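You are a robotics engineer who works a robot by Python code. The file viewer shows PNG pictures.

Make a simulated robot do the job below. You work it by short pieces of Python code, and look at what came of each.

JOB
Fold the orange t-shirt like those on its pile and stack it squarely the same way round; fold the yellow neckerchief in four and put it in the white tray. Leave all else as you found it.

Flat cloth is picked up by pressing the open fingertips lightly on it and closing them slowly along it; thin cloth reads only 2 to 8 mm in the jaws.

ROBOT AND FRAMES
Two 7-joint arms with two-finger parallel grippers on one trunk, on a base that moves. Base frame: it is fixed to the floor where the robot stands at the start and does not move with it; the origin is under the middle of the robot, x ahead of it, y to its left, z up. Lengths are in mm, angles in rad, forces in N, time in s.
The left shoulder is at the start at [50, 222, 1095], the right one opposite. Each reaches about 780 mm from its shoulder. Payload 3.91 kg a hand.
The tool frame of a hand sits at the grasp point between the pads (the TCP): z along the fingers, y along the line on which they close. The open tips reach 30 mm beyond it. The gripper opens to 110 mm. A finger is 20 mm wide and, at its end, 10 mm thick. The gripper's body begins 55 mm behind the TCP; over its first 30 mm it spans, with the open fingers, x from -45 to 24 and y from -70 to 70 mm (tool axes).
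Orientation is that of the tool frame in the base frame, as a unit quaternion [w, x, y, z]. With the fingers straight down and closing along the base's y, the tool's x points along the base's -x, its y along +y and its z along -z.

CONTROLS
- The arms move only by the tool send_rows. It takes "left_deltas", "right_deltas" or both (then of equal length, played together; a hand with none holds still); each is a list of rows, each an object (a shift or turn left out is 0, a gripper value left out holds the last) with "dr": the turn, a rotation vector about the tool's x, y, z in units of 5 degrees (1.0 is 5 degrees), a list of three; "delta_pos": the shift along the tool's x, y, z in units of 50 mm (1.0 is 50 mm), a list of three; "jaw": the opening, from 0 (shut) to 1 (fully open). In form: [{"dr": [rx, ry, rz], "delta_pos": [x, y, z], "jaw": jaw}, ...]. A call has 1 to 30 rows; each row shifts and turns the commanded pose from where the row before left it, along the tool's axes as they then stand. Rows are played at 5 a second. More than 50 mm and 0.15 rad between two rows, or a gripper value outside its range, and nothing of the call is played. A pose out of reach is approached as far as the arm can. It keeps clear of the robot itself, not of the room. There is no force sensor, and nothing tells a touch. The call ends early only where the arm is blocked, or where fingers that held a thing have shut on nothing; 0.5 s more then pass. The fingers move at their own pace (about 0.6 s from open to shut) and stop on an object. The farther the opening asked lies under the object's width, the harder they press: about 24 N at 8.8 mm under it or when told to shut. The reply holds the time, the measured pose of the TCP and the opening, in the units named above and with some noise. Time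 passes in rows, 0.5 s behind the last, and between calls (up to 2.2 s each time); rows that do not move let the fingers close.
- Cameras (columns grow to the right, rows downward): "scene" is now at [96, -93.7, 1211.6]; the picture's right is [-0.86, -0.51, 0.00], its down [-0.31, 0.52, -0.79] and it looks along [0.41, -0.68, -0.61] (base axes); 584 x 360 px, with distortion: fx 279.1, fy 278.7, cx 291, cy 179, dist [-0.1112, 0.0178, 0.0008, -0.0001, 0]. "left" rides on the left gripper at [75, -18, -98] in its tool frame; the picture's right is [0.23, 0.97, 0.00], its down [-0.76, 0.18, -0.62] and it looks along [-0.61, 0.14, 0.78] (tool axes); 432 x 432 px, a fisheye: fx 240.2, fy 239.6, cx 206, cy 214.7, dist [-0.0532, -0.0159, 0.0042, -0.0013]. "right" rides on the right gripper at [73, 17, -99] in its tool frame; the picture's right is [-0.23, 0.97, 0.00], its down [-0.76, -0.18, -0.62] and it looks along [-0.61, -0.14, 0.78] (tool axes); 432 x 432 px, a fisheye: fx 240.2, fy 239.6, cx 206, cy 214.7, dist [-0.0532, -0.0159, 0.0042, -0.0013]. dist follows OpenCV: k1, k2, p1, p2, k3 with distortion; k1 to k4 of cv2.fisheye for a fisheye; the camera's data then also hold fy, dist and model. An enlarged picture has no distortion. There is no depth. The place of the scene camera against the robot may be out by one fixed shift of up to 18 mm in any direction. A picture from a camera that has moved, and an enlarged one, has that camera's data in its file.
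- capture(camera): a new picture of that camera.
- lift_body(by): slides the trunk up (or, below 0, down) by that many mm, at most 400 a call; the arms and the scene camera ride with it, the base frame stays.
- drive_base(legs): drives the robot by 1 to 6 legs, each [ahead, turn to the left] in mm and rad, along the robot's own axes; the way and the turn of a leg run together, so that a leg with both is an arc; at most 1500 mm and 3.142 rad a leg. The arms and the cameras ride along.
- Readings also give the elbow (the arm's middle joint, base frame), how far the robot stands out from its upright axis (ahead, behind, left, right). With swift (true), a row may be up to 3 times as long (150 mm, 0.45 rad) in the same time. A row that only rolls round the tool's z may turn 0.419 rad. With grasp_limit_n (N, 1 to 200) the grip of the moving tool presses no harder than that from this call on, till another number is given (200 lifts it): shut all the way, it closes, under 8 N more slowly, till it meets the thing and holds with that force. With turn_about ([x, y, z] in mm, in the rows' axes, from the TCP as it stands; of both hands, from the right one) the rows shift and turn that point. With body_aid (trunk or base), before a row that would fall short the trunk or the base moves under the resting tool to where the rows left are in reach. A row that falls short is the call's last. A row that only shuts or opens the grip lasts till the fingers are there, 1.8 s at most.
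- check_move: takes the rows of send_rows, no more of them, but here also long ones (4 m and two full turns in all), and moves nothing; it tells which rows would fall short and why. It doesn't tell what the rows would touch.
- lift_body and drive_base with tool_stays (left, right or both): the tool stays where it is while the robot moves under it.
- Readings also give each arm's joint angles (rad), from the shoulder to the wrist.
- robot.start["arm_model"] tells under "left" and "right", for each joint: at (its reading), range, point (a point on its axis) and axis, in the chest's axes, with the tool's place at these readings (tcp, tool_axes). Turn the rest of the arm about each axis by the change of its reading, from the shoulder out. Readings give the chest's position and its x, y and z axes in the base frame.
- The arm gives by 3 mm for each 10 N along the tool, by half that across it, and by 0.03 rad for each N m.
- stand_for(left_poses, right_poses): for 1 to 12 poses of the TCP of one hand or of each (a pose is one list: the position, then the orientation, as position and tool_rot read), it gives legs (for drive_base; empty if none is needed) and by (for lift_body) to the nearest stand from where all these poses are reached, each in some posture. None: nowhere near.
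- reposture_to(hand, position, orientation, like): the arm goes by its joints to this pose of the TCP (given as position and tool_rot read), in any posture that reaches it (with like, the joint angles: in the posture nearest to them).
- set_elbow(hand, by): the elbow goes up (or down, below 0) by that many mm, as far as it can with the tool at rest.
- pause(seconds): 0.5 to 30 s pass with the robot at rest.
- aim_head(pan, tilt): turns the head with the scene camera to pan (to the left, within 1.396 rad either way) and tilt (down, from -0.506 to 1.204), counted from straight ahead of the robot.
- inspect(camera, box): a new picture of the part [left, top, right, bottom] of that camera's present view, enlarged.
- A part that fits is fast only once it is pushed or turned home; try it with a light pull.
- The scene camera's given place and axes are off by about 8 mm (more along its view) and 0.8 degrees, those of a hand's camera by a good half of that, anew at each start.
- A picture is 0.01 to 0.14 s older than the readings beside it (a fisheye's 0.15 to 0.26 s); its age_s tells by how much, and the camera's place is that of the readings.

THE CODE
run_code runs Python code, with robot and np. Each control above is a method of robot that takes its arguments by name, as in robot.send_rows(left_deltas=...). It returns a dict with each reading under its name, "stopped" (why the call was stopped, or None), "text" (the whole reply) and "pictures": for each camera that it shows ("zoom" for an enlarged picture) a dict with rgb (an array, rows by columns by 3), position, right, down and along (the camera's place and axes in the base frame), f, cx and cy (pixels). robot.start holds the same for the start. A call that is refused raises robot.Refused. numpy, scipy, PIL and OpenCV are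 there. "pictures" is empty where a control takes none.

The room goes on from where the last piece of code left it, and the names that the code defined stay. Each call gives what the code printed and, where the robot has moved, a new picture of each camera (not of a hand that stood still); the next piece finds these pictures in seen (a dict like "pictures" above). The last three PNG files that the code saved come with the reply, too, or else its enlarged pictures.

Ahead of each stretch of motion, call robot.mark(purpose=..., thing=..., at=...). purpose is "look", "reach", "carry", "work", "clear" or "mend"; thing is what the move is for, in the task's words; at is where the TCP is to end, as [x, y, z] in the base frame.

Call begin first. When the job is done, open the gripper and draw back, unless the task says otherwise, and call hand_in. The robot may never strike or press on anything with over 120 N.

Request:
begin()

```text
The code runs in /workdir/runs/start0.
t: 0.0
left_position: [398.3, -64.1, 1048.5]
left_tool_rot: [0.0, 0.0, 1.0, 0.0]
left_finger_gap: 110.0
left_joint angles: [1.904, 0.037, -1.499, 1.403, 1.888, -1.703, 1.4]
left_elbow: [331.0, 213.0, 1194.0]
right_position: [279.0, -373.1, 1003.5]
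right_tool_rot: [0.0, 0.001, 1.0, 0.0]
right_finger_gap: 110.0
right_joint angles: [0.286, 2.267, -0.293, 2.241, 2.155, -1.227, 0.361]
right_elbow: [16.0, -453.9, 1280.0]
trunk travel left (down, up): [-337.0, 145.0]
robot x, y, heading: [-0.8, -0.8, -0.004]
stands out: [440.0, 290.0, 290.0, 530.0]
chest position: [0.0, -0.0, 1095.5]
chest axes: [[1.0, 0.0, 0.0], [0.0, 1.0, 0.0], [0.0, 0.0, 1.0]]
head pan, tilt: [-1.033, 0.656]
at 0 s; pictures: scene, right, left
```

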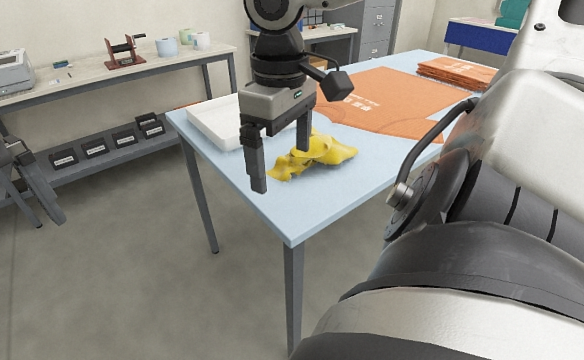

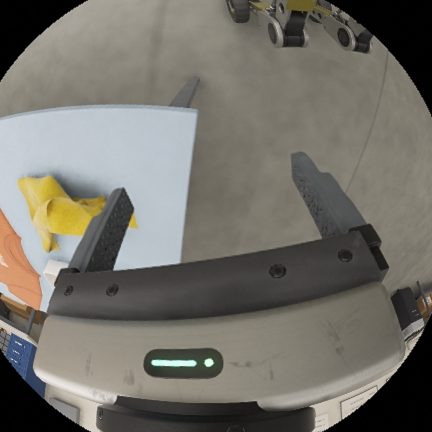

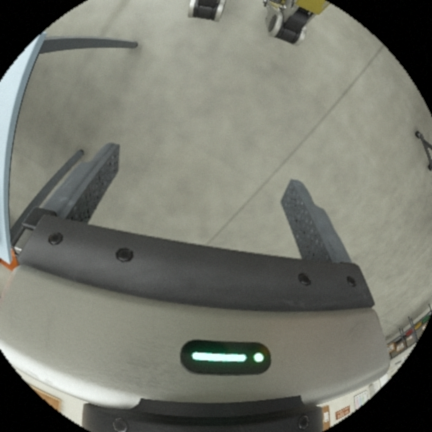

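```python
import json
s=robot.start
for k,v in s.items():
    if k=='pictures':
        for c,p in v.items():
            print(c,{a:(b if a!='rgb' else b.shape) for a,b in p.items()})
    else: print(k,':',v)
r=robot.inspect(camera='scene',box=[150,30,510,260])
print(r['text'])
```

```text
stopped : None
text : t: 0.0
left_position: [398.3, -64.1, 1048.5]
left_tool_rot: [0.0, 0.0, 1.0, 0.0]
left_finger_gap: 110.0
left_joint angles: [1.904, 0.037, -1.499, 1.403, 1.888, -1.703, 1.4]
left_elbow: [331.0, 213.0, 1194.0]
right_position: [279.0, -373.1, 1003.5]
right_tool_rot: [0.0, 0.001, 1.0, 0.0]
right_finger_gap: 110.0
right_joint angles: [0.286, 2.267, -0.293, 2.241, 2.155, -1.227, 0.361]
right_elbow: [16.0, -453.9, 1280.0]
trunk travel left (down, up): [-337.0, 145.0]
robot x, y, heading: [-0.8, -0.8, -0.004]
stands out: [440.0, 290.0, 290.0, 530.0]
chest position: [0.0, -0.0, 1095.5]
chest axes: [[1.0, 0.0, 0.0], [0.0, 1.0, 0.0], [0.0, 0.0, 1.0]]
head pan, tilt: [-1.033, 0.656]
t : 0.0
left_position : [398.3, -64.1, 1048.5]
left_tool_rot : [0.0, 0.0, 1.0, 0.0]
left_finger_gap : 110.0
left_joint angles : [1.904, 0.037, -1.499, 1.403, 1.888, -1.703, 1.4]
left_elbow : [331.0, 213.0, 1194.0]
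right_position : [279.0, -373.1, 1003.5]
right_tool_rot : [0.0, 0.001, 1.0, 0.0]
right_finger_gap : 110.0
right_joint angles : [0.286, 2.267, -0.293, 2.241, 2.155, -1.227, 0.361]
right_elbow : [16.0, -453.9, 1280.0]
trunk travel left (down, up) : [-337.0, 145.0]
robot x, y, heading : [-0.8, -0.8, -0.004]
stands out : [440.0, 290.0, 290.0, 530.0]
chest position : [0.0, -0.0, 1095.5]
chest axes : [[1.0, 0.0, 0.0], [0.0, 1.0, 0.0], [0.0, 0.0, 1.0]]
head pan, tilt : [-1.033, 0.656]
scene {'position': array([  96. ,  -93.7, 1211.6]), 'right': array([-0.8586, -0.5126,  0.    ]), 'down': array([-0.3126,  0.5236, -0.7925]), 'along': array([ 0.4063, -0.6805, -0.6098]), 'f': 279.1, 'cx': 291.0, 'cy': 179.0, 'fy': 278.7, 'dist': array([-1.112e-01,  1.780e-02,  8.000e-04, -1.000e-04,  0.000e+00]), 'model': 'radial', 'age_s': 0.065, 'rgb': (360, 584, 3)}
right {'position': array([ 205.6, -356.5, 1102.2]), 'right': array([0.2296, 0.9733, 0.0014]), 'down': array([ 0.7603, -0.1802,  0.6241]), 'along': array([ 0.6077, -0.1422, -0.7814]), 'f': 240.2, 'cx': 206.0, 'cy': 214.7, 'fy': 239.6, 'dist': array([-0.0532, -0.0159,  0.0042, -0.0013]), 'model': 'fisheye', 'age_s': 0.158, 'rgb': (432, 432, 3)}
left {'position': array([ 323.8,  -81.9, 1146.5]), 'right': array([-0.2266,  0.974 ,  0.0013]), 'down': array([0.7612, 0.1762, 0.6241]), 'along': array([ 0.6076,  0.1424, -0.7814]), 'f': 240.2, 'cx': 206.0, 'cy': 214.7, 'fy': 239.6, 'dist': array([-0.0532, -0.0159,  0.0042, -0.0013]), 'model': 'fisheye', 'age_s': 0.22, 'rgb': (432, 432, 3)}
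arm_model : {'left': {'at': [1.90398, 0.0363, -1.49994, 1.40377, 1.88775, -1.70379, 1.40063], 'range': [[-1.15192, 2.96706], [-0.40143, 2.56563], [-2.56563, 2.56563], [0.03491, 2.51327], [-2.86234, 2.86234], [-2.00713, 2.00713], [-3.00197, 3.00197]], 'point': [[50.0, 157.8, 0.0], [50.0, 222.2, 0.0], [134.3, 225.5, 29.2], [331.3, 213.1, 98.8], [365.4, 127.1, 117.2], [398.3, -64.2, 143.0], [398.3, -64.2, 88.0]], 'axis': [[0.0, -1.0, 0.0], [-0.327, 0.0, 0.945], [-0.9444, -0.0364, -0.3268], [0.3286, -0.0707, -0.9418], [-0.1681, 0.9769, -0.132], [-0.9855, -0.1696, -0.0001], [0.0, -0.0006, 1.0]], 'slides': [False, False, False, False, False, False, False], 'tcp': [398.3, -64.1, -47.0], 'tool_axes': [[-1.0, -0.0002, 0.0], [-0.0002, 1.0, 0.0006], [0.0, 0.0006, -1.0]]}, 'right': {'at': [0.28711, 2.26771, -0.29252, 2.24048, 2.15478, -1.22749, 0.36059], 'range': [[-1.15192, 2.96706], [-0.40143, 2.56563], [-2.56563, 2.56563], [0.03491, 2.51327], [-2.86234, 2.86234], [-2.00713, 2.00713], [-3.00197, 3.00197]], 'point': [[50.0, -157.8, 0.0], [50.0, -222.2, 0.0], [33.8, -290.7, 55.0], [15.5, -454.1, 184.4], [106.1, -438.0, 163.8], [278.8, -373.2, 98.0], [278.9, -373.2, 43.0]], 'axis': [[0.0, -1.0, 0.0], [-0.9591, 0.0, -0.2831], [-0.1817, -0.7668, 0.6157], [0.0687, 0.6146, 0.7858], [0.8818, 0.3309, -0.336], [0.3513, -0.9363, 0.0], [0.0006, 0.0002, -1.0]], 'slides': [False, False, False, False, False, False, False], 'tcp': [279.0, -373.1, -92.0], 'tool_axes': [[-1.0, 0.0016, -0.0006], [0.0016, 1.0, 0.0002], [0.0006, 0.0002, -1.0]]}}
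1.41 times; it has an f, cx and cy of its own
at 0 s; pictures: 002_zoom.png
```

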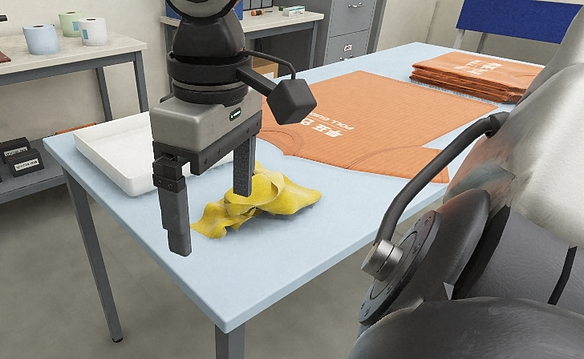

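```python
import cv2, numpy as np
from PIL import Image
from scipy.spatial.transform import Rotation as Rot
np.set_printoptions(precision=1,suppress=True,linewidth=150)
def Kof(p): return np.array([[p['f'],0,p['cx']],[0,p.get('fy',p['f']) or p['f'],p['cy']],[0,0,1.]])
def Rc(p): return np.stack([p['right'],p['down'],p['along']],1)
def ray(p,uv):
    uv=np.array(uv,float).reshape(-1,1,2); K=Kof(p); m=p.get('model')
    if m=='fisheye': n=cv2.fisheye.undistortPoints(uv,K,np.array(p['dist'],float)[:4])
    elif m=='radial': n=cv2.undistortPointsIter(uv,K,np.array(p['dist'],float),None,None,(3,100,1e-9))
    else: n=cv2.undistortPoints(uv,K,None)
    n=n.reshape(-1,2); d=np.c_[n,np.ones(len(n))]@Rc(p).T
    return d/np.linalg.norm(d,axis=1,keepdims=True)
def onz(p,uv,z):
    d=ray(p,uv); o=np.array(p['position'],float)
    return o+d*((z-o[2])/d[:,2])[:,None]
def proj(p,X):
    X=np.array(X,float).reshape(-1,3); c=(X-p['position'])@Rc(p); K=Kof(p); m=p.get('model')
    if m=='fisheye':
        r=np.hypot(c[:,0],c[:,1]); th=np.arctan2(r,c[:,2]); k=p['dist']
        td=th*(1+k[0]*th**2+k[1]*th**4+k[2]*th**6+k[3]*th**8)
        s=td/np.maximum(r,1e-9); x=c[:,0]*s; y=c[:,1]*s
        bad=th>1.35
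    else:
        x=c[:,0]/c[:,2]; y=c[:,1]/c[:,2]; bad=c[:,2]<=1
        if m=='radial':
            k=p['dist']; r2=x*x+y*y; f=1+k[0]*r2+k[1]*r2**2+k[4]*r2**3
            bad|=r2>2.6
            x,y=x*f+2*k[2]*x*y+k[3]*(r2+2*x*x), y*f+k[2]*(r2+2*y*y)+2*k[3]*x*y
    uv=np.c_[K[0,0]*x+K[0,2],K[1,1]*y+K[1,2]]; uv[bad]=-1000
    return uv
def tri(obs):
    A=np.zeros((3,3));b=np.zeros(3);L=[]
    for p,uv in obs:
        d=ray(p,uv)[0];o=np.array(p['position'],float);M=np.eye(3)-np.outer(d,d);A+=M;b+=M@o;L.append((M,o))
    X=np.linalg.solve(A,b)
    return X,[round(float(np.linalg.norm(M@(X-o))),1) for M,o in L]
def save(p,name,sc=2):
    im=p['rgb'] if isinstance(p,dict) else p
    im=cv2.resize(np.array(im,np.uint8),None,fx=sc,fy=sc,interpolation=cv2.INTER_CUBIC)
    Image.fromarray(im).save(name)
P0=robot.start['pictures']
print(tri([(P0['scene'],(292,241)),(P0['right'],(197,109))]))
save(P0['scene'],'s.png',2); save(P0['right'],'r.png',2)
```

```text
(array([ 268. , -382.8,  808.7]), [1.3, 1.3])
at 0 s; pictures: s.png, r.png
```

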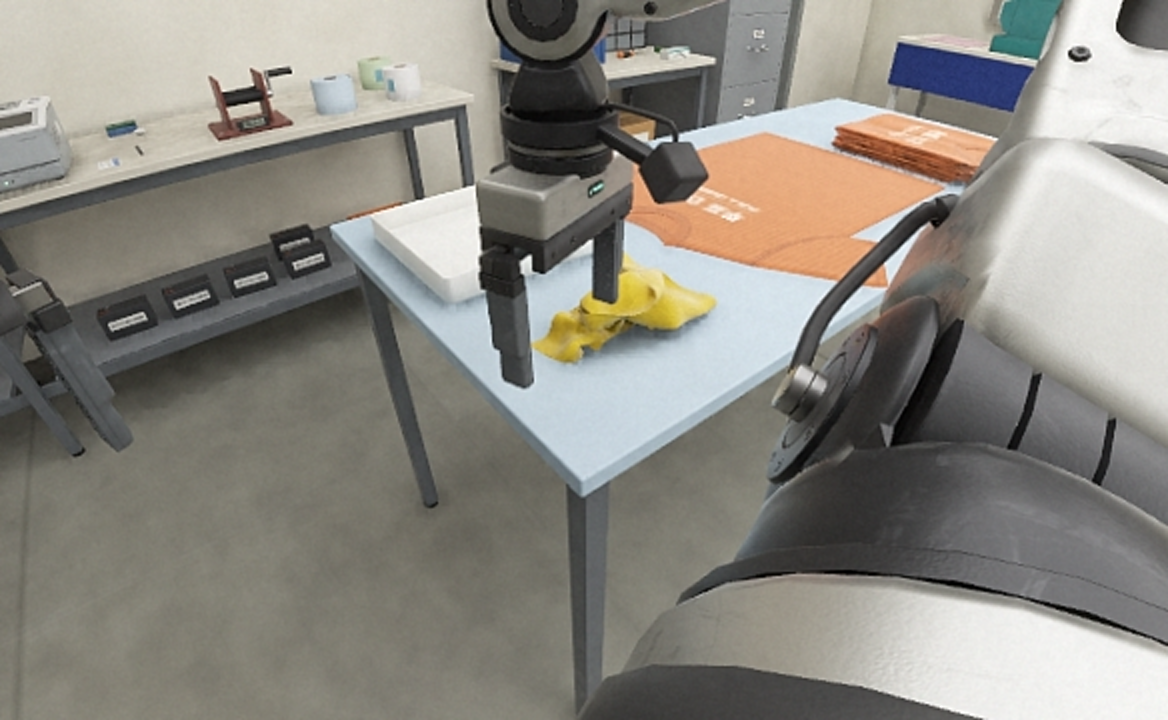

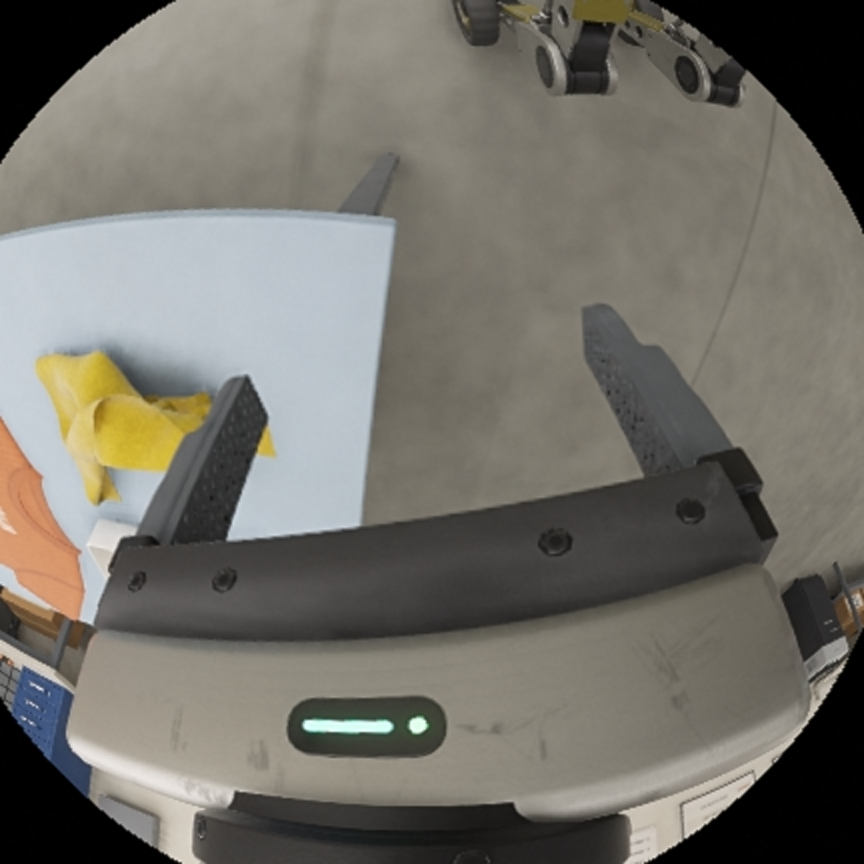

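```python
ZT=810
p=P0['scene']
for n,uv in dict(c0=(292,242),c1=(165.5,113),c2=(419,49),edge=(444,144),edge2=(500,68),shirt1=(383,66),shirt2=(471,93),sleeve=(443,143),pile1=(417,72),pile2=(486,91),neck=(330,118),ker=(315,150),tray1=(222,151),tray2=(187,120)).items():
    print(n,onz(p,uv,ZT))
def topdown(p,x0,x1,y0,y1,z,res=2.0):
    # image up = +x, left = +y
    xs=np.arange(x1,x0,-res); ys=np.arange(y1,y0,-res)
    X,Y=np.meshgrid(xs,ys,indexing='ij')
    uv=proj(p,np.c_[X.ravel(),Y.ravel(),np.full(X.size,z)]).reshape(*X.shape,2).astype(np.float32)
    return cv2.remap(np.array(p['rgb'],np.uint8),uv[...,0],uv[...,1],cv2.INTER_CUBIC)
save(topdown(p,0,1500,-2500,-200,ZT,2.5),'td.png',1)
```

```text
c0 [[ 264.9 -380.1  810. ]]
c1 [[ 945.4 -644.5  810. ]]
c2 [[  360.9 -2251.9   810. ]]
edge [[  63.3 -918.9  810. ]]
edge2 [[ -144.9 -2104.8   810. ]]
shirt1 [[  450.1 -1646.9   810. ]]
shirt2 [[    4.6 -1476.8   810. ]]
sleeve [[  66.7 -923.6  810. ]]
pile1 [[  271.  -1647.6   810. ]]
pile2 [[  -58.6 -1557.3   810. ]]
neck [[ 423.2 -895.4  810. ]]
ker [[ 374.  -687.4  810. ]]
tray1 [[ 590.5 -553.2  810. ]]
tray2 [[ 829.6 -642.3  810. ]]
at 0 s; pictures: td.png
```

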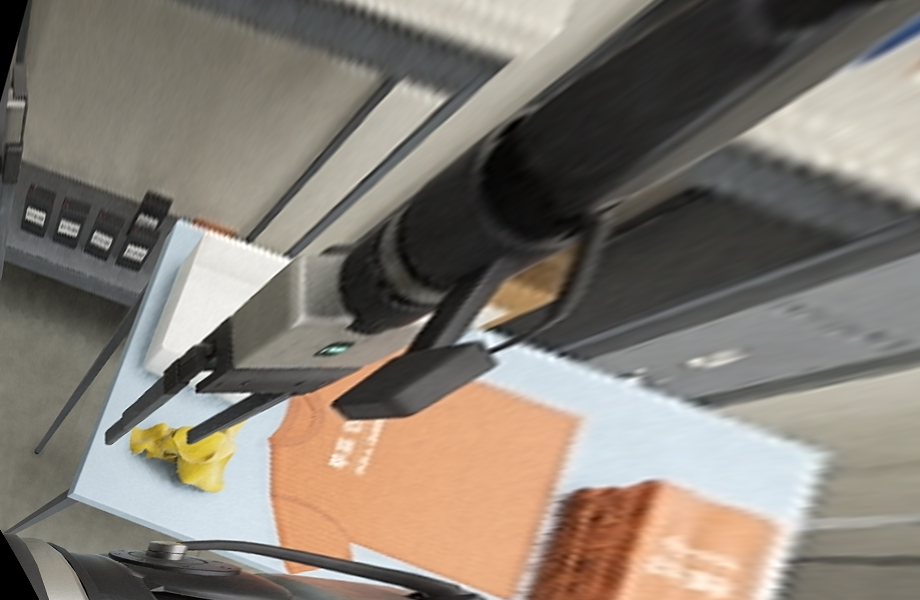

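```python
r1=robot.inspect(camera='scene',box=[405,42,505,104])
r2=robot.inspect(camera='scene',box=[305,60,475,165])
r3=robot.inspect(camera='scene',box=[255,115,365,190])
```

```text
at 0 s; pictures: 003_zoom.png, 004_zoom.png, 005_zoom.png
```

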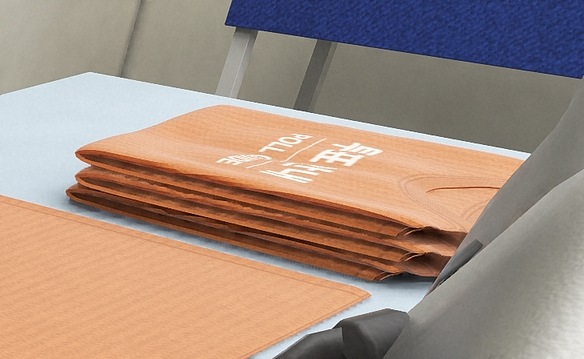

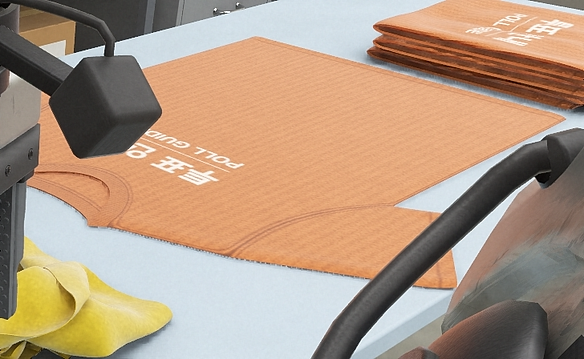

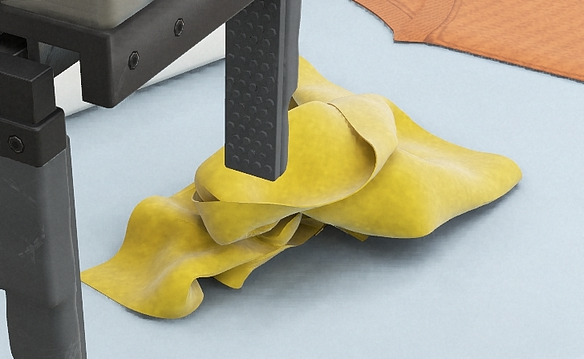

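```python
r1=robot.inspect(camera='right',box=[200,0,400,120])
r2=robot.inspect(camera='left',box=[160,0,360,120])
print(onz(P0['right'],[(240,20),(295,45),(355,50)],0))
print(onz(P0['left'],[(205,18),(288,40)],0))
print(tri([(P0['right'],(295,40)),(P0['left'],(205,10))]),tri([(P0['right'],(355,45)),(P0['left'],(288,35))]))
```

```text
[[  39.6 -163.9    0. ]
 [ 189.8   65.9    0. ]
 [ 192.4  426.1    0. ]]
[[ 112.7 -134.     0. ]
 [ 102.2  263.9    0. ]]
(array([ 179.5, -118.7,  493.2]), [2.5, 2.5]) (array([173.5, 126.5, 432.8]), [5.6, 5.6])
at 0 s; pictures: 006_zoom.png, 007_zoom.png
```

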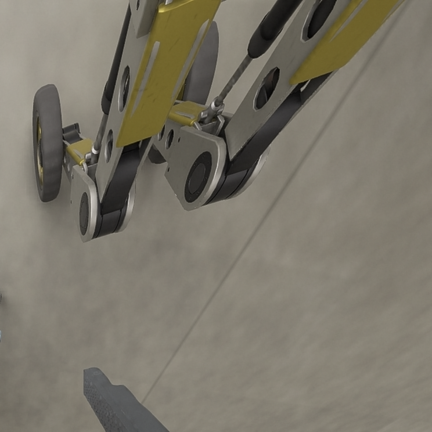

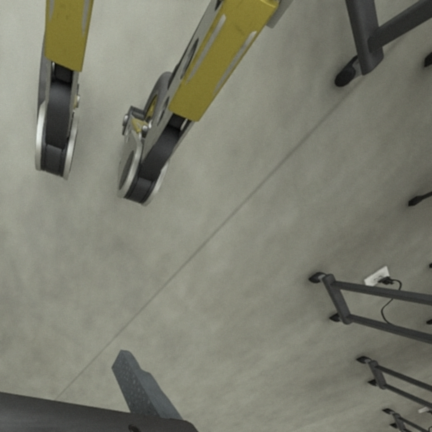

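```python
robot.mark(purpose='reach',thing='orange t-shirt',at=[-100,-800,1040])
r=robot.drive_base(legs=[[0,-1.94]])
print(r['text'])
r=robot.aim_head(pan=0.3,tilt=0.6)
print(r['text'])
```

```text
t: 5.1
left_position: [-208.3, -345.6, 1048.4]
left_tool_rot: [0.0, 0.829, 0.559, 0.0]
left_finger_gap: 110.0
left_joint angles: [1.904, 0.037, -1.499, 1.403, 1.887, -1.703, 1.4]
left_elbow: [74.0, -387.0, 1194.0]
right_position: [-450.5, -119.4, 1003.6]
right_tool_rot: [0.001, 0.829, 0.559, -0.001]
right_finger_gap: 110.0
right_joint angles: [0.288, 2.267, -0.293, 2.239, 2.154, -1.229, 0.361]
right_elbow: [-427.0, 155.0, 1280.0]
trunk travel left (down, up): [-337.0, 145.0]
robot x, y, heading: [-1.3, 0.8, -1.952]
stands out: [440.0, 290.0, 290.0, 530.0]
chest position: [0.1, -0.1, 1095.5]
chest axes: [[-0.374, -0.9274, 0.0], [0.9274, -0.374, -0.0001], [0.0001, -0.0001, 1.0]]
head pan, tilt: [-1.033, 0.656]
t: 7.0
left_position: [-208.4, -345.5, 1048.4]
left_tool_rot: [0.0, 0.829, 0.559, 0.0]
left_finger_gap: 110.0
left_joint angles: [1.904, 0.037, -1.499, 1.403, 1.887, -1.703, 1.4]
left_elbow: [74.0, -387.0, 1194.0]
right_position: [-450.5, -119.1, 1003.5]
right_tool_rot: [0.0, 0.83, 0.558, 0.0]
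right_finger_gap: 110.0
right_joint angles: [0.288, 2.267, -0.293, 2.241, 2.154, -1.229, 0.361]
right_elbow: [-427.0, 156.0, 1280.0]
trunk travel left (down, up): [-337.0, 145.0]
robot x, y, heading: [-1.3, 0.8, -1.952]
stands out: [440.0, 290.0, 290.0, 530.0]
chest position: [0.0, -0.0, 1095.5]
chest axes: [[-0.3741, -0.9274, 0.0], [0.9274, -0.3741, 0.0], [0.0, 0.0, 1.0]]
head pan, tilt: [0.3, 0.6]
at 7 s; pictures: scene, right, left
```

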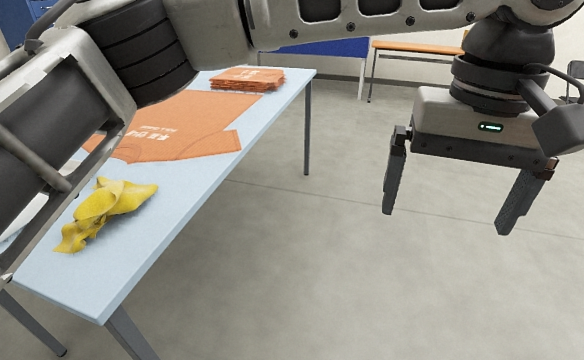

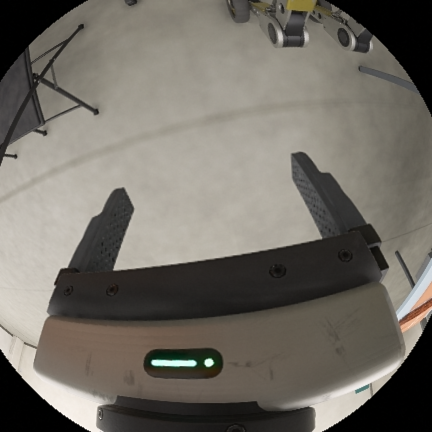

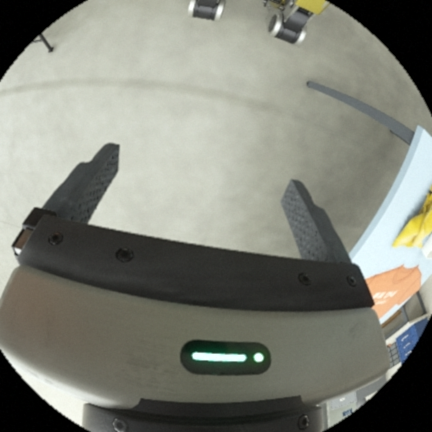

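```python
P1=dict(seen)
p=P1['scene']; print(p['position'])
z1=robot.inspect(camera='scene',box=[190,50,330,130])['pictures']['zoom']
z2=robot.inspect(camera='scene',box=[60,80,280,200])['pictures']['zoom']
print('c0',tri([(P0['scene'],(292,241)),(P0['right'],(197,109)),(p,(98,319))]))
for n,uv in dict(c0=(98,319),c3=(316,69),sleeve1=(241,150),sleeve2=(237,130),hem=(263,94)).items():
    print(n,onz(p,uv,ZT))
print('chair feet',onz(P1['right'],[(97,112),(82,25),(45,133),(130,2)],0))
print('legs',onz(p,(306,176),0),onz(P1['left'],(308,84),0))
save(p,'s.png',2)
```

```text
[ -24.3 -148.5 1217.6]
c0 (array([ 268.3, -384.9,  802.6]), [2.2, 3.0, 3.1])
c0 [[ 259.4 -379.9  810. ]]
c3 [[ -336.8 -1965.2   810. ]]
sleeve1 [[  65.4 -910.4  810. ]]
sleeve2 [[   89.4 -1060.3   810. ]]
hem [[   -1.3 -1465.4   810. ]]
chair feet [[ -977.9    71.7     0. ]
 [ -725.1   525.6     0. ]
 [-1317.6   241.3     0. ]
 [ -482.5   429.7     0. ]]
legs [[ -293.5 -1949.6     0. ]] [[ 290.4 -431.3    0. ]]
at 7 s; pictures: s.png
```

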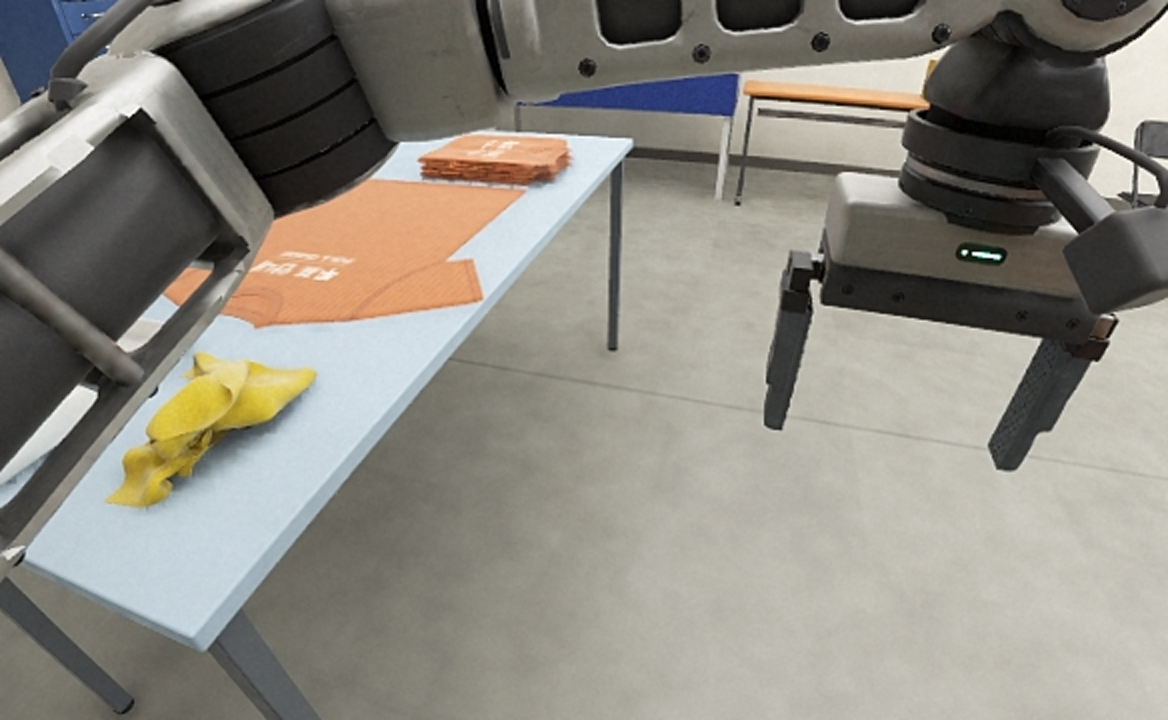

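```python
robot.mark(purpose='reach',thing='orange t-shirt',at=[100,-1100,1040])
r=robot.drive_base(legs=[[960,0.025],[150,1.566]])
print(r['text'])
r=robot.aim_head(pan=-0.35,tilt=0.75)
```

```text
t: 15.9
left_position: [47.0, -1224.9, 1048.1]
left_tool_rot: [0.0, 0.184, 0.983, 0.0]
left_finger_gap: 110.0
left_joint angles: [1.902, 0.037, -1.499, 1.405, 1.887, -1.703, 1.401]
left_elbow: [85.0, -942.0, 1194.0]
right_position: [-175.5, -1469.7, 1003.5]
right_tool_rot: [0.0, 0.185, 0.983, 0.0]
right_finger_gap: 110.0
right_joint angles: [0.286, 2.265, -0.29, 2.239, 2.154, -1.229, 0.361]
right_elbow: [-450.0, -1450.0, 1280.0]
trunk travel left (down, up): [-337.0, 145.0]
robot x, y, heading: [-300.7, -1015.2, -0.374]
stands out: [440.0, 290.0, 290.0, 530.0]
chest position: [-300.8, -1020.7, 1095.5]
chest axes: [[0.9321, -0.3622, 0.0001], [0.3622, 0.9321, 0.0002], [-0.0002, -0.0001, 1.0]]
head pan, tilt: [0.3, 0.6]
at 17 s; pictures: scene, right, left
```

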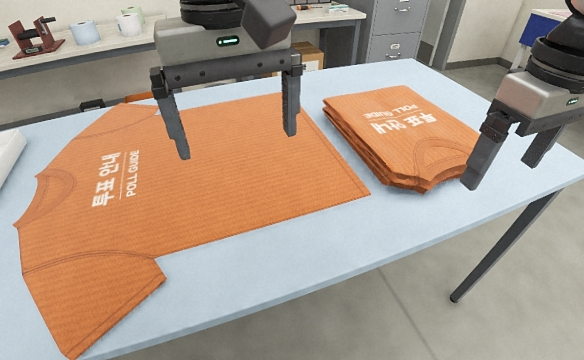

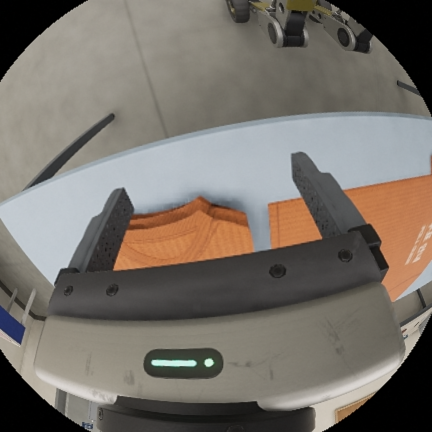

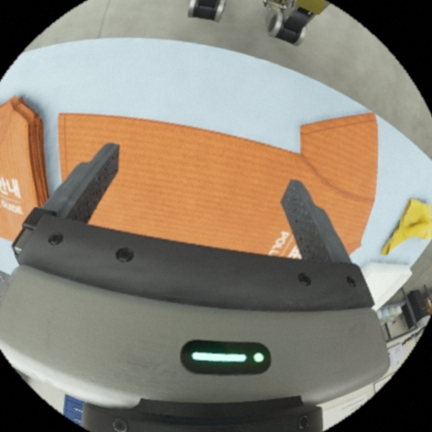

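```python
P2=dict(seen)
zp=robot.inspect(camera='scene',box=[312,75,502,200])['pictures']['zoom']
zp2=robot.inspect(camera='scene',box=[365,140,485,205])['pictures']['zoom']
zp3=robot.inspect(camera='right',box=[120,170,270,290])['pictures']['zoom']
```

```text
at 17 s; pictures: 016_zoom.png, 017_zoom.png, 018_zoom.png
```

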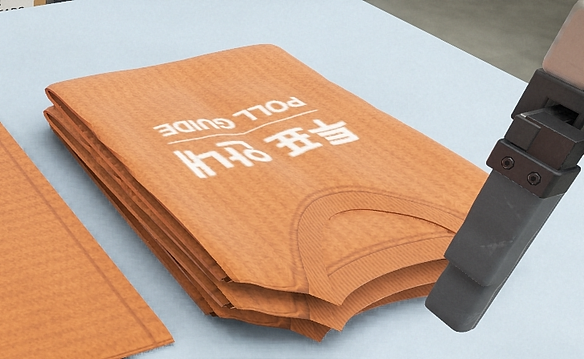

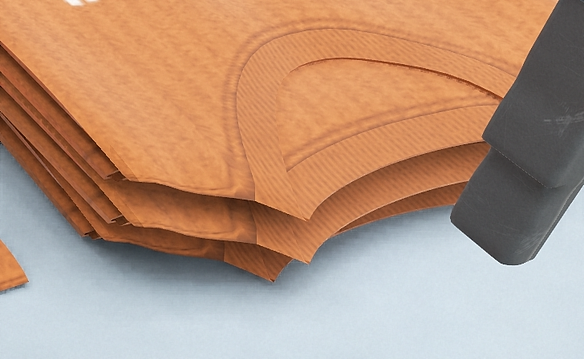

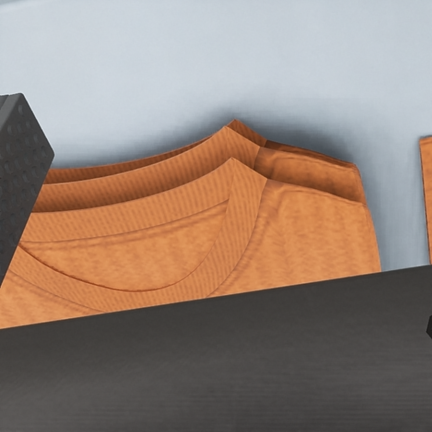

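```python
zp4=robot.inspect(camera='scene',box=[312,88,412,168])['pictures']['zoom']
zs1=robot.inspect(camera='scene',box=[5,150,125,250])['pictures']['zoom']
zs2=robot.inspect(camera='scene',box=[10,235,190,360])['pictures']['zoom']
```

```text
at 17 s; pictures: 019_zoom.png, 020_zoom.png, 021_zoom.png
```

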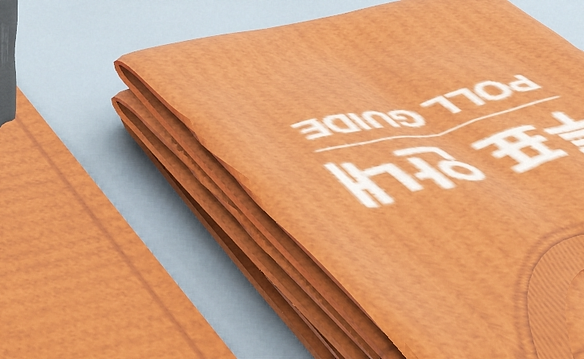

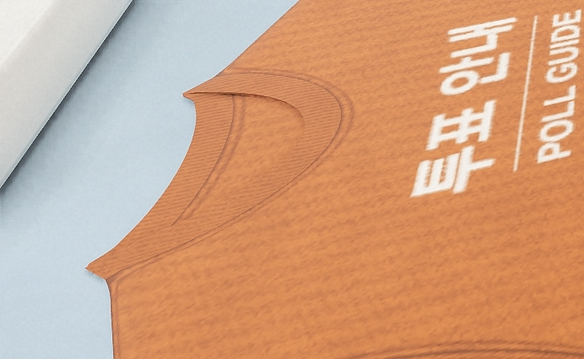

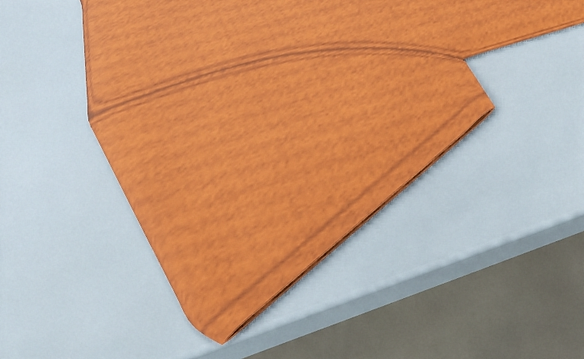

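```python
zl1=robot.inspect(camera='left',box=[0,70,120,190])['pictures']['zoom']
zl2=robot.inspect(camera='left',box=[280,80,400,200])['pictures']['zoom']
zr1=robot.inspect(camera='right',box=[180,150,300,270])['pictures']['zoom']
TH=-0.361
O=np.array([262.,-380.,0]); U=np.array([np.cos(TH),np.sin(TH),0]); V=np.array([-np.sin(TH),np.cos(TH),0]); Z=np.array([0,0,1.])
RT=np.stack([U,V,Z],1)
def T2B(t): return O+np.array(t,float)@RT.T
def B2T(b): return (np.array(b,float)-O)@RT
def tdT(p,u0,u1,v0,v1,z,res=1.5,grid=True):
    us=np.arange(u1,u0,-res); vs=np.arange(v1,v0,-res)
    A,B=np.meshgrid(us,vs,indexing='ij')
    uv=proj(p,T2B(np.c_[A.ravel(),B.ravel(),np.full(A.size,z)])).reshape(*A.shape,2).astype(np.float32)
    im=cv2.remap(np.array(p['rgb'],np.uint8),uv[...,0],uv[...,1],cv2.INTER_CUBIC)
    if grid:
        ov=im.copy()
        for u in range(int(np.ceil(u0/50)*50),int(u1),50):
            y=int(round((u1-u)/res)); cv2.line(ov,(0,y),(im.shape[1],y),(0,0,160) if u%100==0 else (90,90,90),1)
        for v in range(int(np.ceil(v0/50)*50),int(v1),50):
            x=int(round((v1-v)/res)); cv2.line(ov,(x,0),(x,im.shape[0]),(0,0,160) if v%100==0 else (90,90,90),1)
        im=cv2.addWeighted(im,.7,ov,.3,0)
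        for u in range(int(np.ceil(u0/100)*100),int(u1),100):
            cv2.putText(im,str(u),(2,int((u1-u)/res)-2),0,.45,(0,0,255),1)
        for v in range(int(np.ceil(v0/100)*100),int(v1),100):
            cv2.putText(im,str(v),(int((v1-v)/res)+2,12),0,.45,(0,0,255),1)
    return im
for c in P2: print(c,B2T(P2[c]['position']))
```

```text
scene [-163.  -834.9 1201.3]
right [  -97.1 -1156.5  1102.3]
left [  23.1 -883.2 1146. ]
at 17 s; pictures: 022_zoom.png, 023_zoom.png, 024_zoom.png
```

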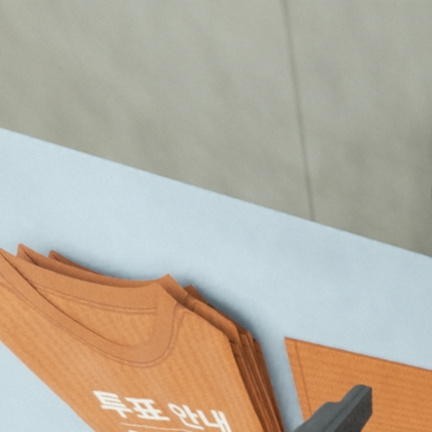

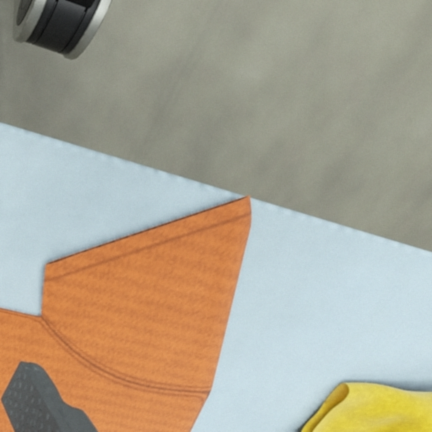

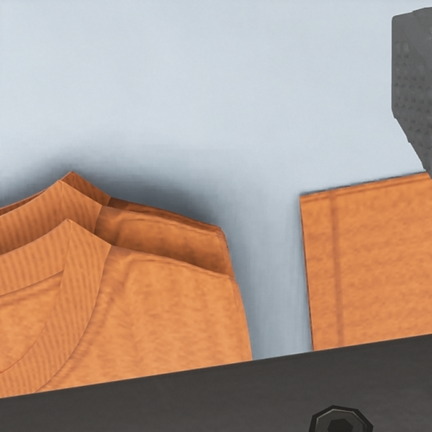

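```python
def tt(obs):
    X,e=tri(obs); return B2T(X),e
print('hem near L,R',tt([(zl1,(285.5,337.5)),(zr1,(300.5,195))]))
print('hem near all',tt([(zl1,(285.5,337.5)),(zr1,(300.5,195)),(zp,(175,342))]))
print('hem near L,S',tt([(zl1,(285.5,337.5)),(zp,(175,342))]))
print('sleeve low',tt([(zl2,(46,264)),(zs2,(494,108))]))
print('armpit',tt([(zl2,(41,316)),(zs2,(465,60))]))
print('sleeve tip',tt([(zl2,(248,197)),(zs2,(222,343))]))
print('shoulder',tt([(zl2,(210,394)),(zs2,(90,123))]))
print('pile collar tip',tt([(zl1,(158,281)),(zr1,(68,219)),(zp2,(308,220))]),tt([(zl1,(158,281)),(zr1,(68,219))]))
print('pile collar tip2',tt([(zr1,(71,171)),(zp2,(308,263))]))
print('pile corner',tt([(zr1,(235,278)),(zp2,(128,179))]))
save(tdT(P2['scene'],-50,800,-1750,-350,808,1.3),'td.png',1)
```

```text
hem near L,R (array([  135.8, -1110.8,   799.9]), [2.3, 2.3])
hem near all (array([  133.6, -1111.8,   804.9]), [5.1, 1.0, 4.4])
hem near L,S (array([  131.3, -1109.1,   808.2]), [4.7, 4.7])
sleeve low (array([  83.2, -726.6,  816.7]), [1.5, 1.5])
armpit (array([ 126.3, -708.9,  816. ]), [2.2, 2.2])
sleeve tip (array([   4.2, -596.5,  813.9]), [1.2, 1.2])
shoulder (array([ 167.4, -487.1,  812.3]), [4.2, 4.2])
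pile collar tip (array([   92.7, -1211.6,   843.2]), [6.1, 1.3, 4.9]) (array([   94.3, -1211.9,   838. ]), [3.2, 3.2])
pile collar tip2 (array([   77.6, -1206.7,   836.7]), [1.8, 1.8])
pile corner (array([  130.6, -1149.9,   857.9]), [0.6, 0.6])
at 17 s; pictures: td.png
```

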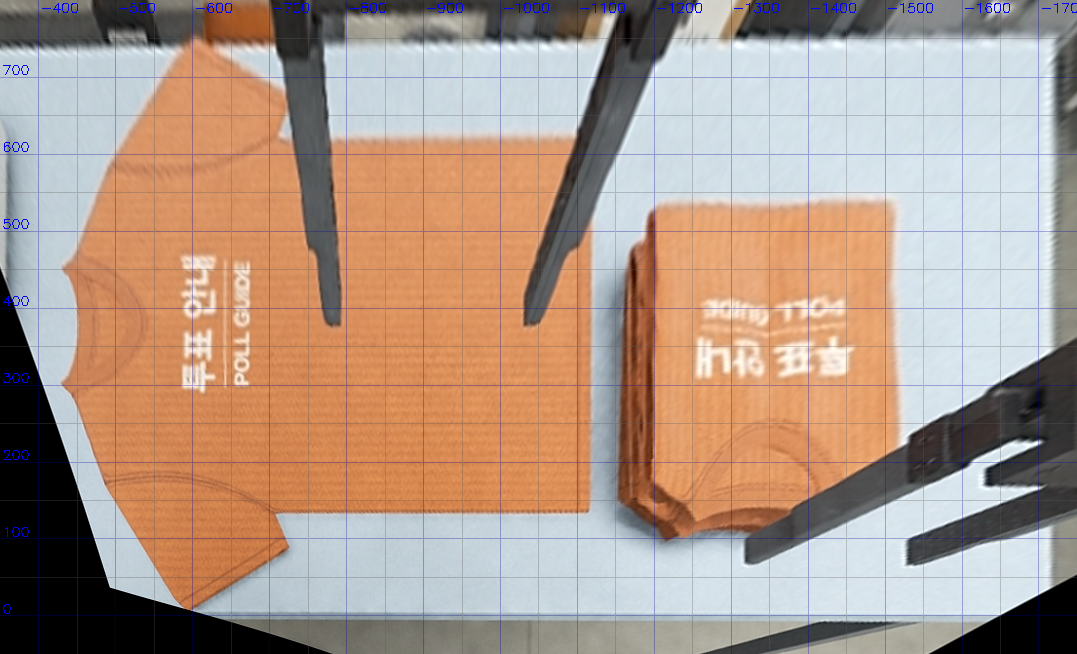

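```python
save(tdT(zp,30,520,-1500,-1080,856,0.6),'td.png',1)
zsh=robot.inspect(camera='scene',box=[0,95,250,360])['pictures']['zoom']
save(tdT(zsh,-20,780,-850,-400,812,0.9),'td2.png',1)
```

```text
at 17 s; pictures: td.png, td2.png
```

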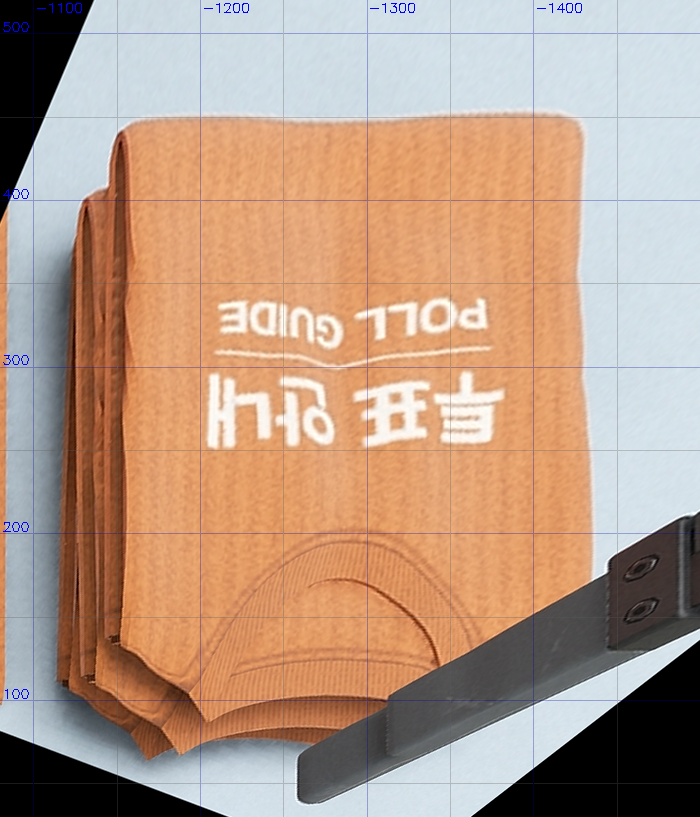

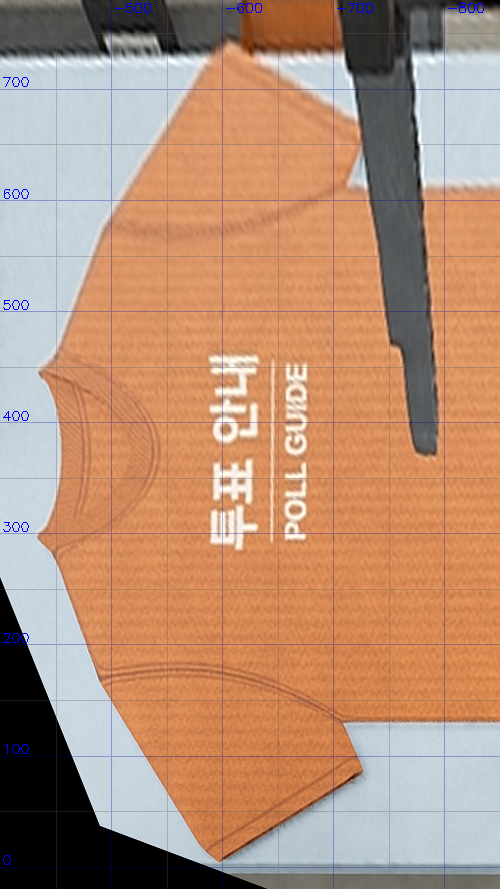

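```python
from scipy.spatial.transform import Slerp
def q2R(q): return Rot.from_quat([q[1],q[2],q[3],q[0]]).as_matrix()
def R2q(R):
    x,y,z,w=Rot.from_matrix(R).as_quat(); return [w,x,y,z]
R0=np.array([[-1,0,0],[0,1,0],[0,0,-1.]])
def ori(yaw=0,fwd=0,side=0):
    # table frame; yaw about Z, fwd: fingers lean to +u, side: fingers lean to +v (degrees)
    return Rot.from_rotvec([np.radians(side),0,0]).as_matrix()@Rot.from_rotvec([0,-np.radians(fwd),0]).as_matrix()@Rot.from_rotvec([0,0,np.radians(yaw)]).as_matrix()@R0
last=r
CMD={}; JAW={'left':1.0,'right':1.0}
def meas(r,h): return B2T(r[h+'_position']),RT.T@q2R(r[h+'_tool_rot'])
def sync(r,hs=('left','right')):
    for h in hs: CMD[h]=meas(r,h)
sync(last)
def mkrows(h,poses,start=None):
    p,R=start or CMD[h]; rows=[]
    for q,Q,j in poses:
        d=R.T@(np.array(q,float)-p)/50; w=Rot.from_matrix(R.T@Q).as_rotvec()/np.radians(5)
        row={'delta_pos':[float(a) for a in d],'dr':[float(a) for a in w]}
        if j is not None: row['jaw']=float(np.clip(j,0,1))
        rows.append(row); p,R=np.array(q,float),Q
    return rows
def seg(a,b,n,ja=None,jb=None,ease=False):
    (p,R),(q,Q)=a,b; sl=Slerp([0,1],Rot.from_matrix([R,Q])); out=[]
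    for i in range(1,n+1):
        t=i/n
        if ease: t=0.5*t+0.5*(3*t*t-2*t**3)
        out.append((np.array(p,float)*(1-t)+np.array(q,float)*t,sl(min(t,1)).as_matrix(),None if jb is None else (jb if ja is None else ja+(jb-ja)*t)))
    return out
def nrows(a,b,step,rstep=0.11):
    return max(1,int(np.ceil(max(np.linalg.norm(np.array(b[0],float)-a[0])/step,Rot.from_matrix(a[1].T@b[1]).magnitude()/rstep))))
def show(r):
    for h in ('left','right'):
        p,R=meas(r,h); e=p-CMD[h][0]
        print(h,'at',p,'err',e,'rot err %.3f'%Rot.from_matrix(R.T@CMD[h][1]).magnitude(),'gap',r[h+'_finger_gap'],'q',r[h+'_joint angles'],'elbow',B2T(r[h+'_elbow']))
    x,y,hd=r['robot x, y, heading']
    print('t',r['t'],'base',B2T([x,y,0])[:2],'hd %.3f'%(hd-TH),'chest',B2T(r['chest position']),'stopped',r['stopped'])
def play(L=None,R=None,quiet=False,**kw):
    global last
    n=len(L or R)
    for i in range(0,n,30):
        a={}
        for h,P in (('left',L),('right',R)):
            if P: a[h+'_deltas']=mkrows(h,P[i:i+30])
        r=robot.send_rows(**a,**kw); last=r
        for h,P in (('left',L),('right',R)):
            if P:
                P_=P[i:i+30]; CMD[h]=(np.array(P_[-1][0],float),P_[-1][1])
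                for x in P_:
                    if x[2] is not None: JAW[h]=x[2]
        if r['stopped']:
            print('STOPPED',r['text']); break
    if not quiet: show(r)
    return r
def plan(wps,step=35,rstep=0.11,ease=True):
    # wps: list of dict(left=(p,R[,jaw]),right=...)
    hs=[h for h in ('left','right') if any(h in w for w in wps)]
    cur={h:CMD[h] for h in hs}; jw={h:JAW[h] for h in hs}; out={h:[] for h in hs}
    for w in wps:
        tg={h:((np.array(w[h][0],float),w[h][1]) if h in w else cur[h]) for h in hs}
        n=w.get('n') or max(nrows(cur[h],tg[h],w.get('step',step),rstep) for h in hs)
        for h in hs:
            jb=w[h][2] if h in w and len(w[h])>2 else None
            out[h]+=seg(cur[h],tg[h],n,jw[h],jb,ease and len(wps)==1)
            cur[h]=tg[h]
            if jb is not None: jw[h]=jb
    return out.get('left'),out.get('right')
def go(*wps,step=35,rstep=0.11,quiet=False,**kw):
    L,R=plan(wps,step,rstep); return play(L,R,quiet,**kw)
def check(*wps):
    a={}
    for h in ('left','right'):
        if any(h in w for w in wps):
            cur=CMD[h];P=[]
            for w in wps:
                if h in w: cur=(np.array(w[h][0],float),w[h][1])
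                P.append((cur[0],cur[1],None))
            a[h+'_deltas']=mkrows(h,P)
    r=robot.check_move(**a); print(r['text']); return r
def both(u,z,fwd=0,side=0,vl=-487,vr=-1100,j=None):
    d=dict(left=([u,vl,z],ori(-90,fwd,-side)),right=([u,vr,z],ori(90,fwd,side)))
    if j is not None: d={h:v+(j,) for h,v in d.items()}
    return d
show(last)
check(both(237,930),both(237,838),both(237,1000),both(200,1200,20),both(130,1345,35),both(240,1200,30),both(380,1060,30),both(280,1040,30),both(60,835,40))
```

```text
left at [  97.5 -866.  1048.1] err [0. 0. 0.] rot err 0.000 gap 110.0 q [1.902, 0.037, -1.499, 1.405, 1.887, -1.703, 1.401] elbow [  33.8 -587.9 1194. ]
right at [  -24.1 -1173.8  1003.5] err [0. 0. 0.] rot err 0.000 gap 110.0 q [0.286, 2.265, -0.29, 2.239, 2.154, -1.229, 0.361] elbow [ -288.2 -1252.5  1280. ]
t 17.4 base [-302. -793.] hd -0.013 chest [-300.  -798.  1095.5] stopped None
every row is in reach
at 17 s; pictures: scene
```

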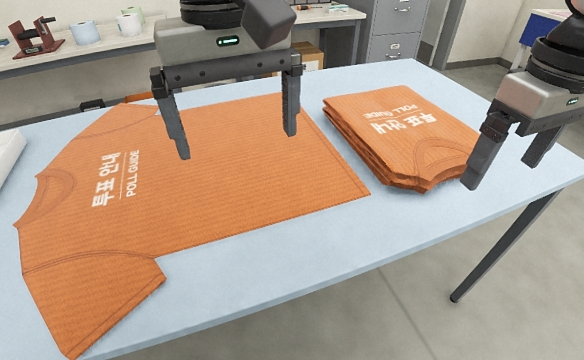

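```python
robot.mark(purpose='reach',thing='orange t-shirt',at=[float(a) for a in T2B([235,-487,838])])
r=go(both(235,935,j=0.58),step=35)
r=robot.aim_head(pan=0.0,tilt=0.8); last=r
```

```text
left at [ 234.7 -486.4  935.1] err [-0.3  0.6  0.1] rot err 0.004 gap 64.0 q [1.625, 0.826, -1.555, 1.292, 1.588, -1.635, -1.093] elbow [ -29.9 -373.7 1106. ]
right at [  235.  -1100.1   935.1] err [ 0.  -0.1  0.1] rot err 0.006 gap 63.8 q [-1.037, 2.539, 0.696, 1.272, 2.18, -1.234, -1.218] elbow [  -28.7 -1181.3  1210.1]
t 20.8 base [-302. -793.] hd -0.013 chest [-300.1 -798.  1094.4] stopped None
at 22 s; pictures: scene, right, left
```

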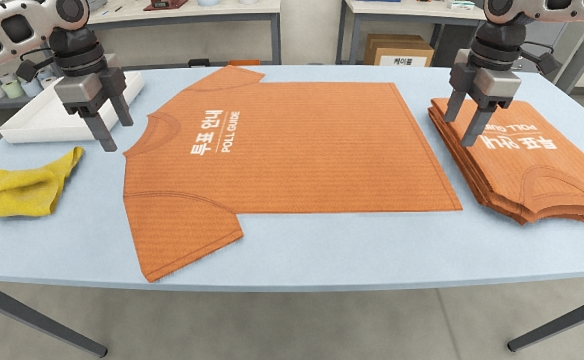

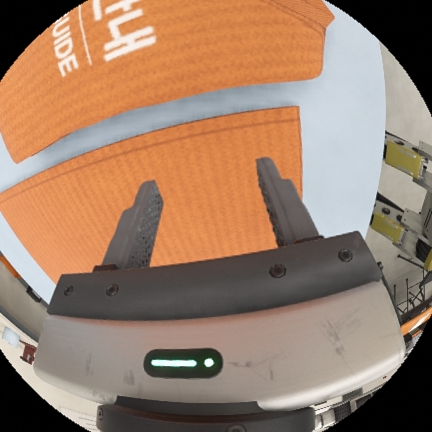

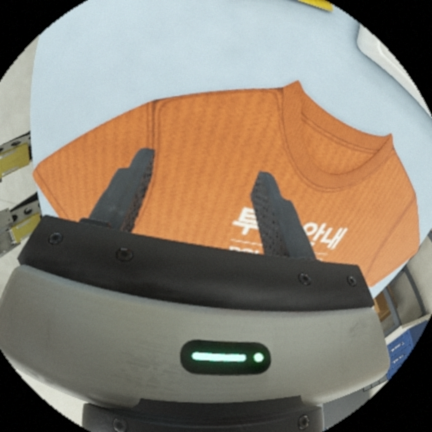

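```python
P3=dict(seen)
a=tdT(P3['left'],0,550,-750,-350,810,0.8); b=tdT(P3['right'],50,600,-1300,-900,810,0.8)
save(np.hstack([a,b]),'td.png',1)
save(tdT(P3['scene'],-50,800,-1450,-150,810,1.2),'td2.png',1)
zA=robot.inspect(camera='right',box=[240,60,340,160])['pictures']['zoom']
zB=robot.inspect(camera='left',box=[130,50,330,250])['pictures']['zoom']
save(np.hstack([zA['rgb'],zB['rgb']]),'z.png',1)
```

```text
at 22 s; pictures: td.png, td2.png, z.png
```

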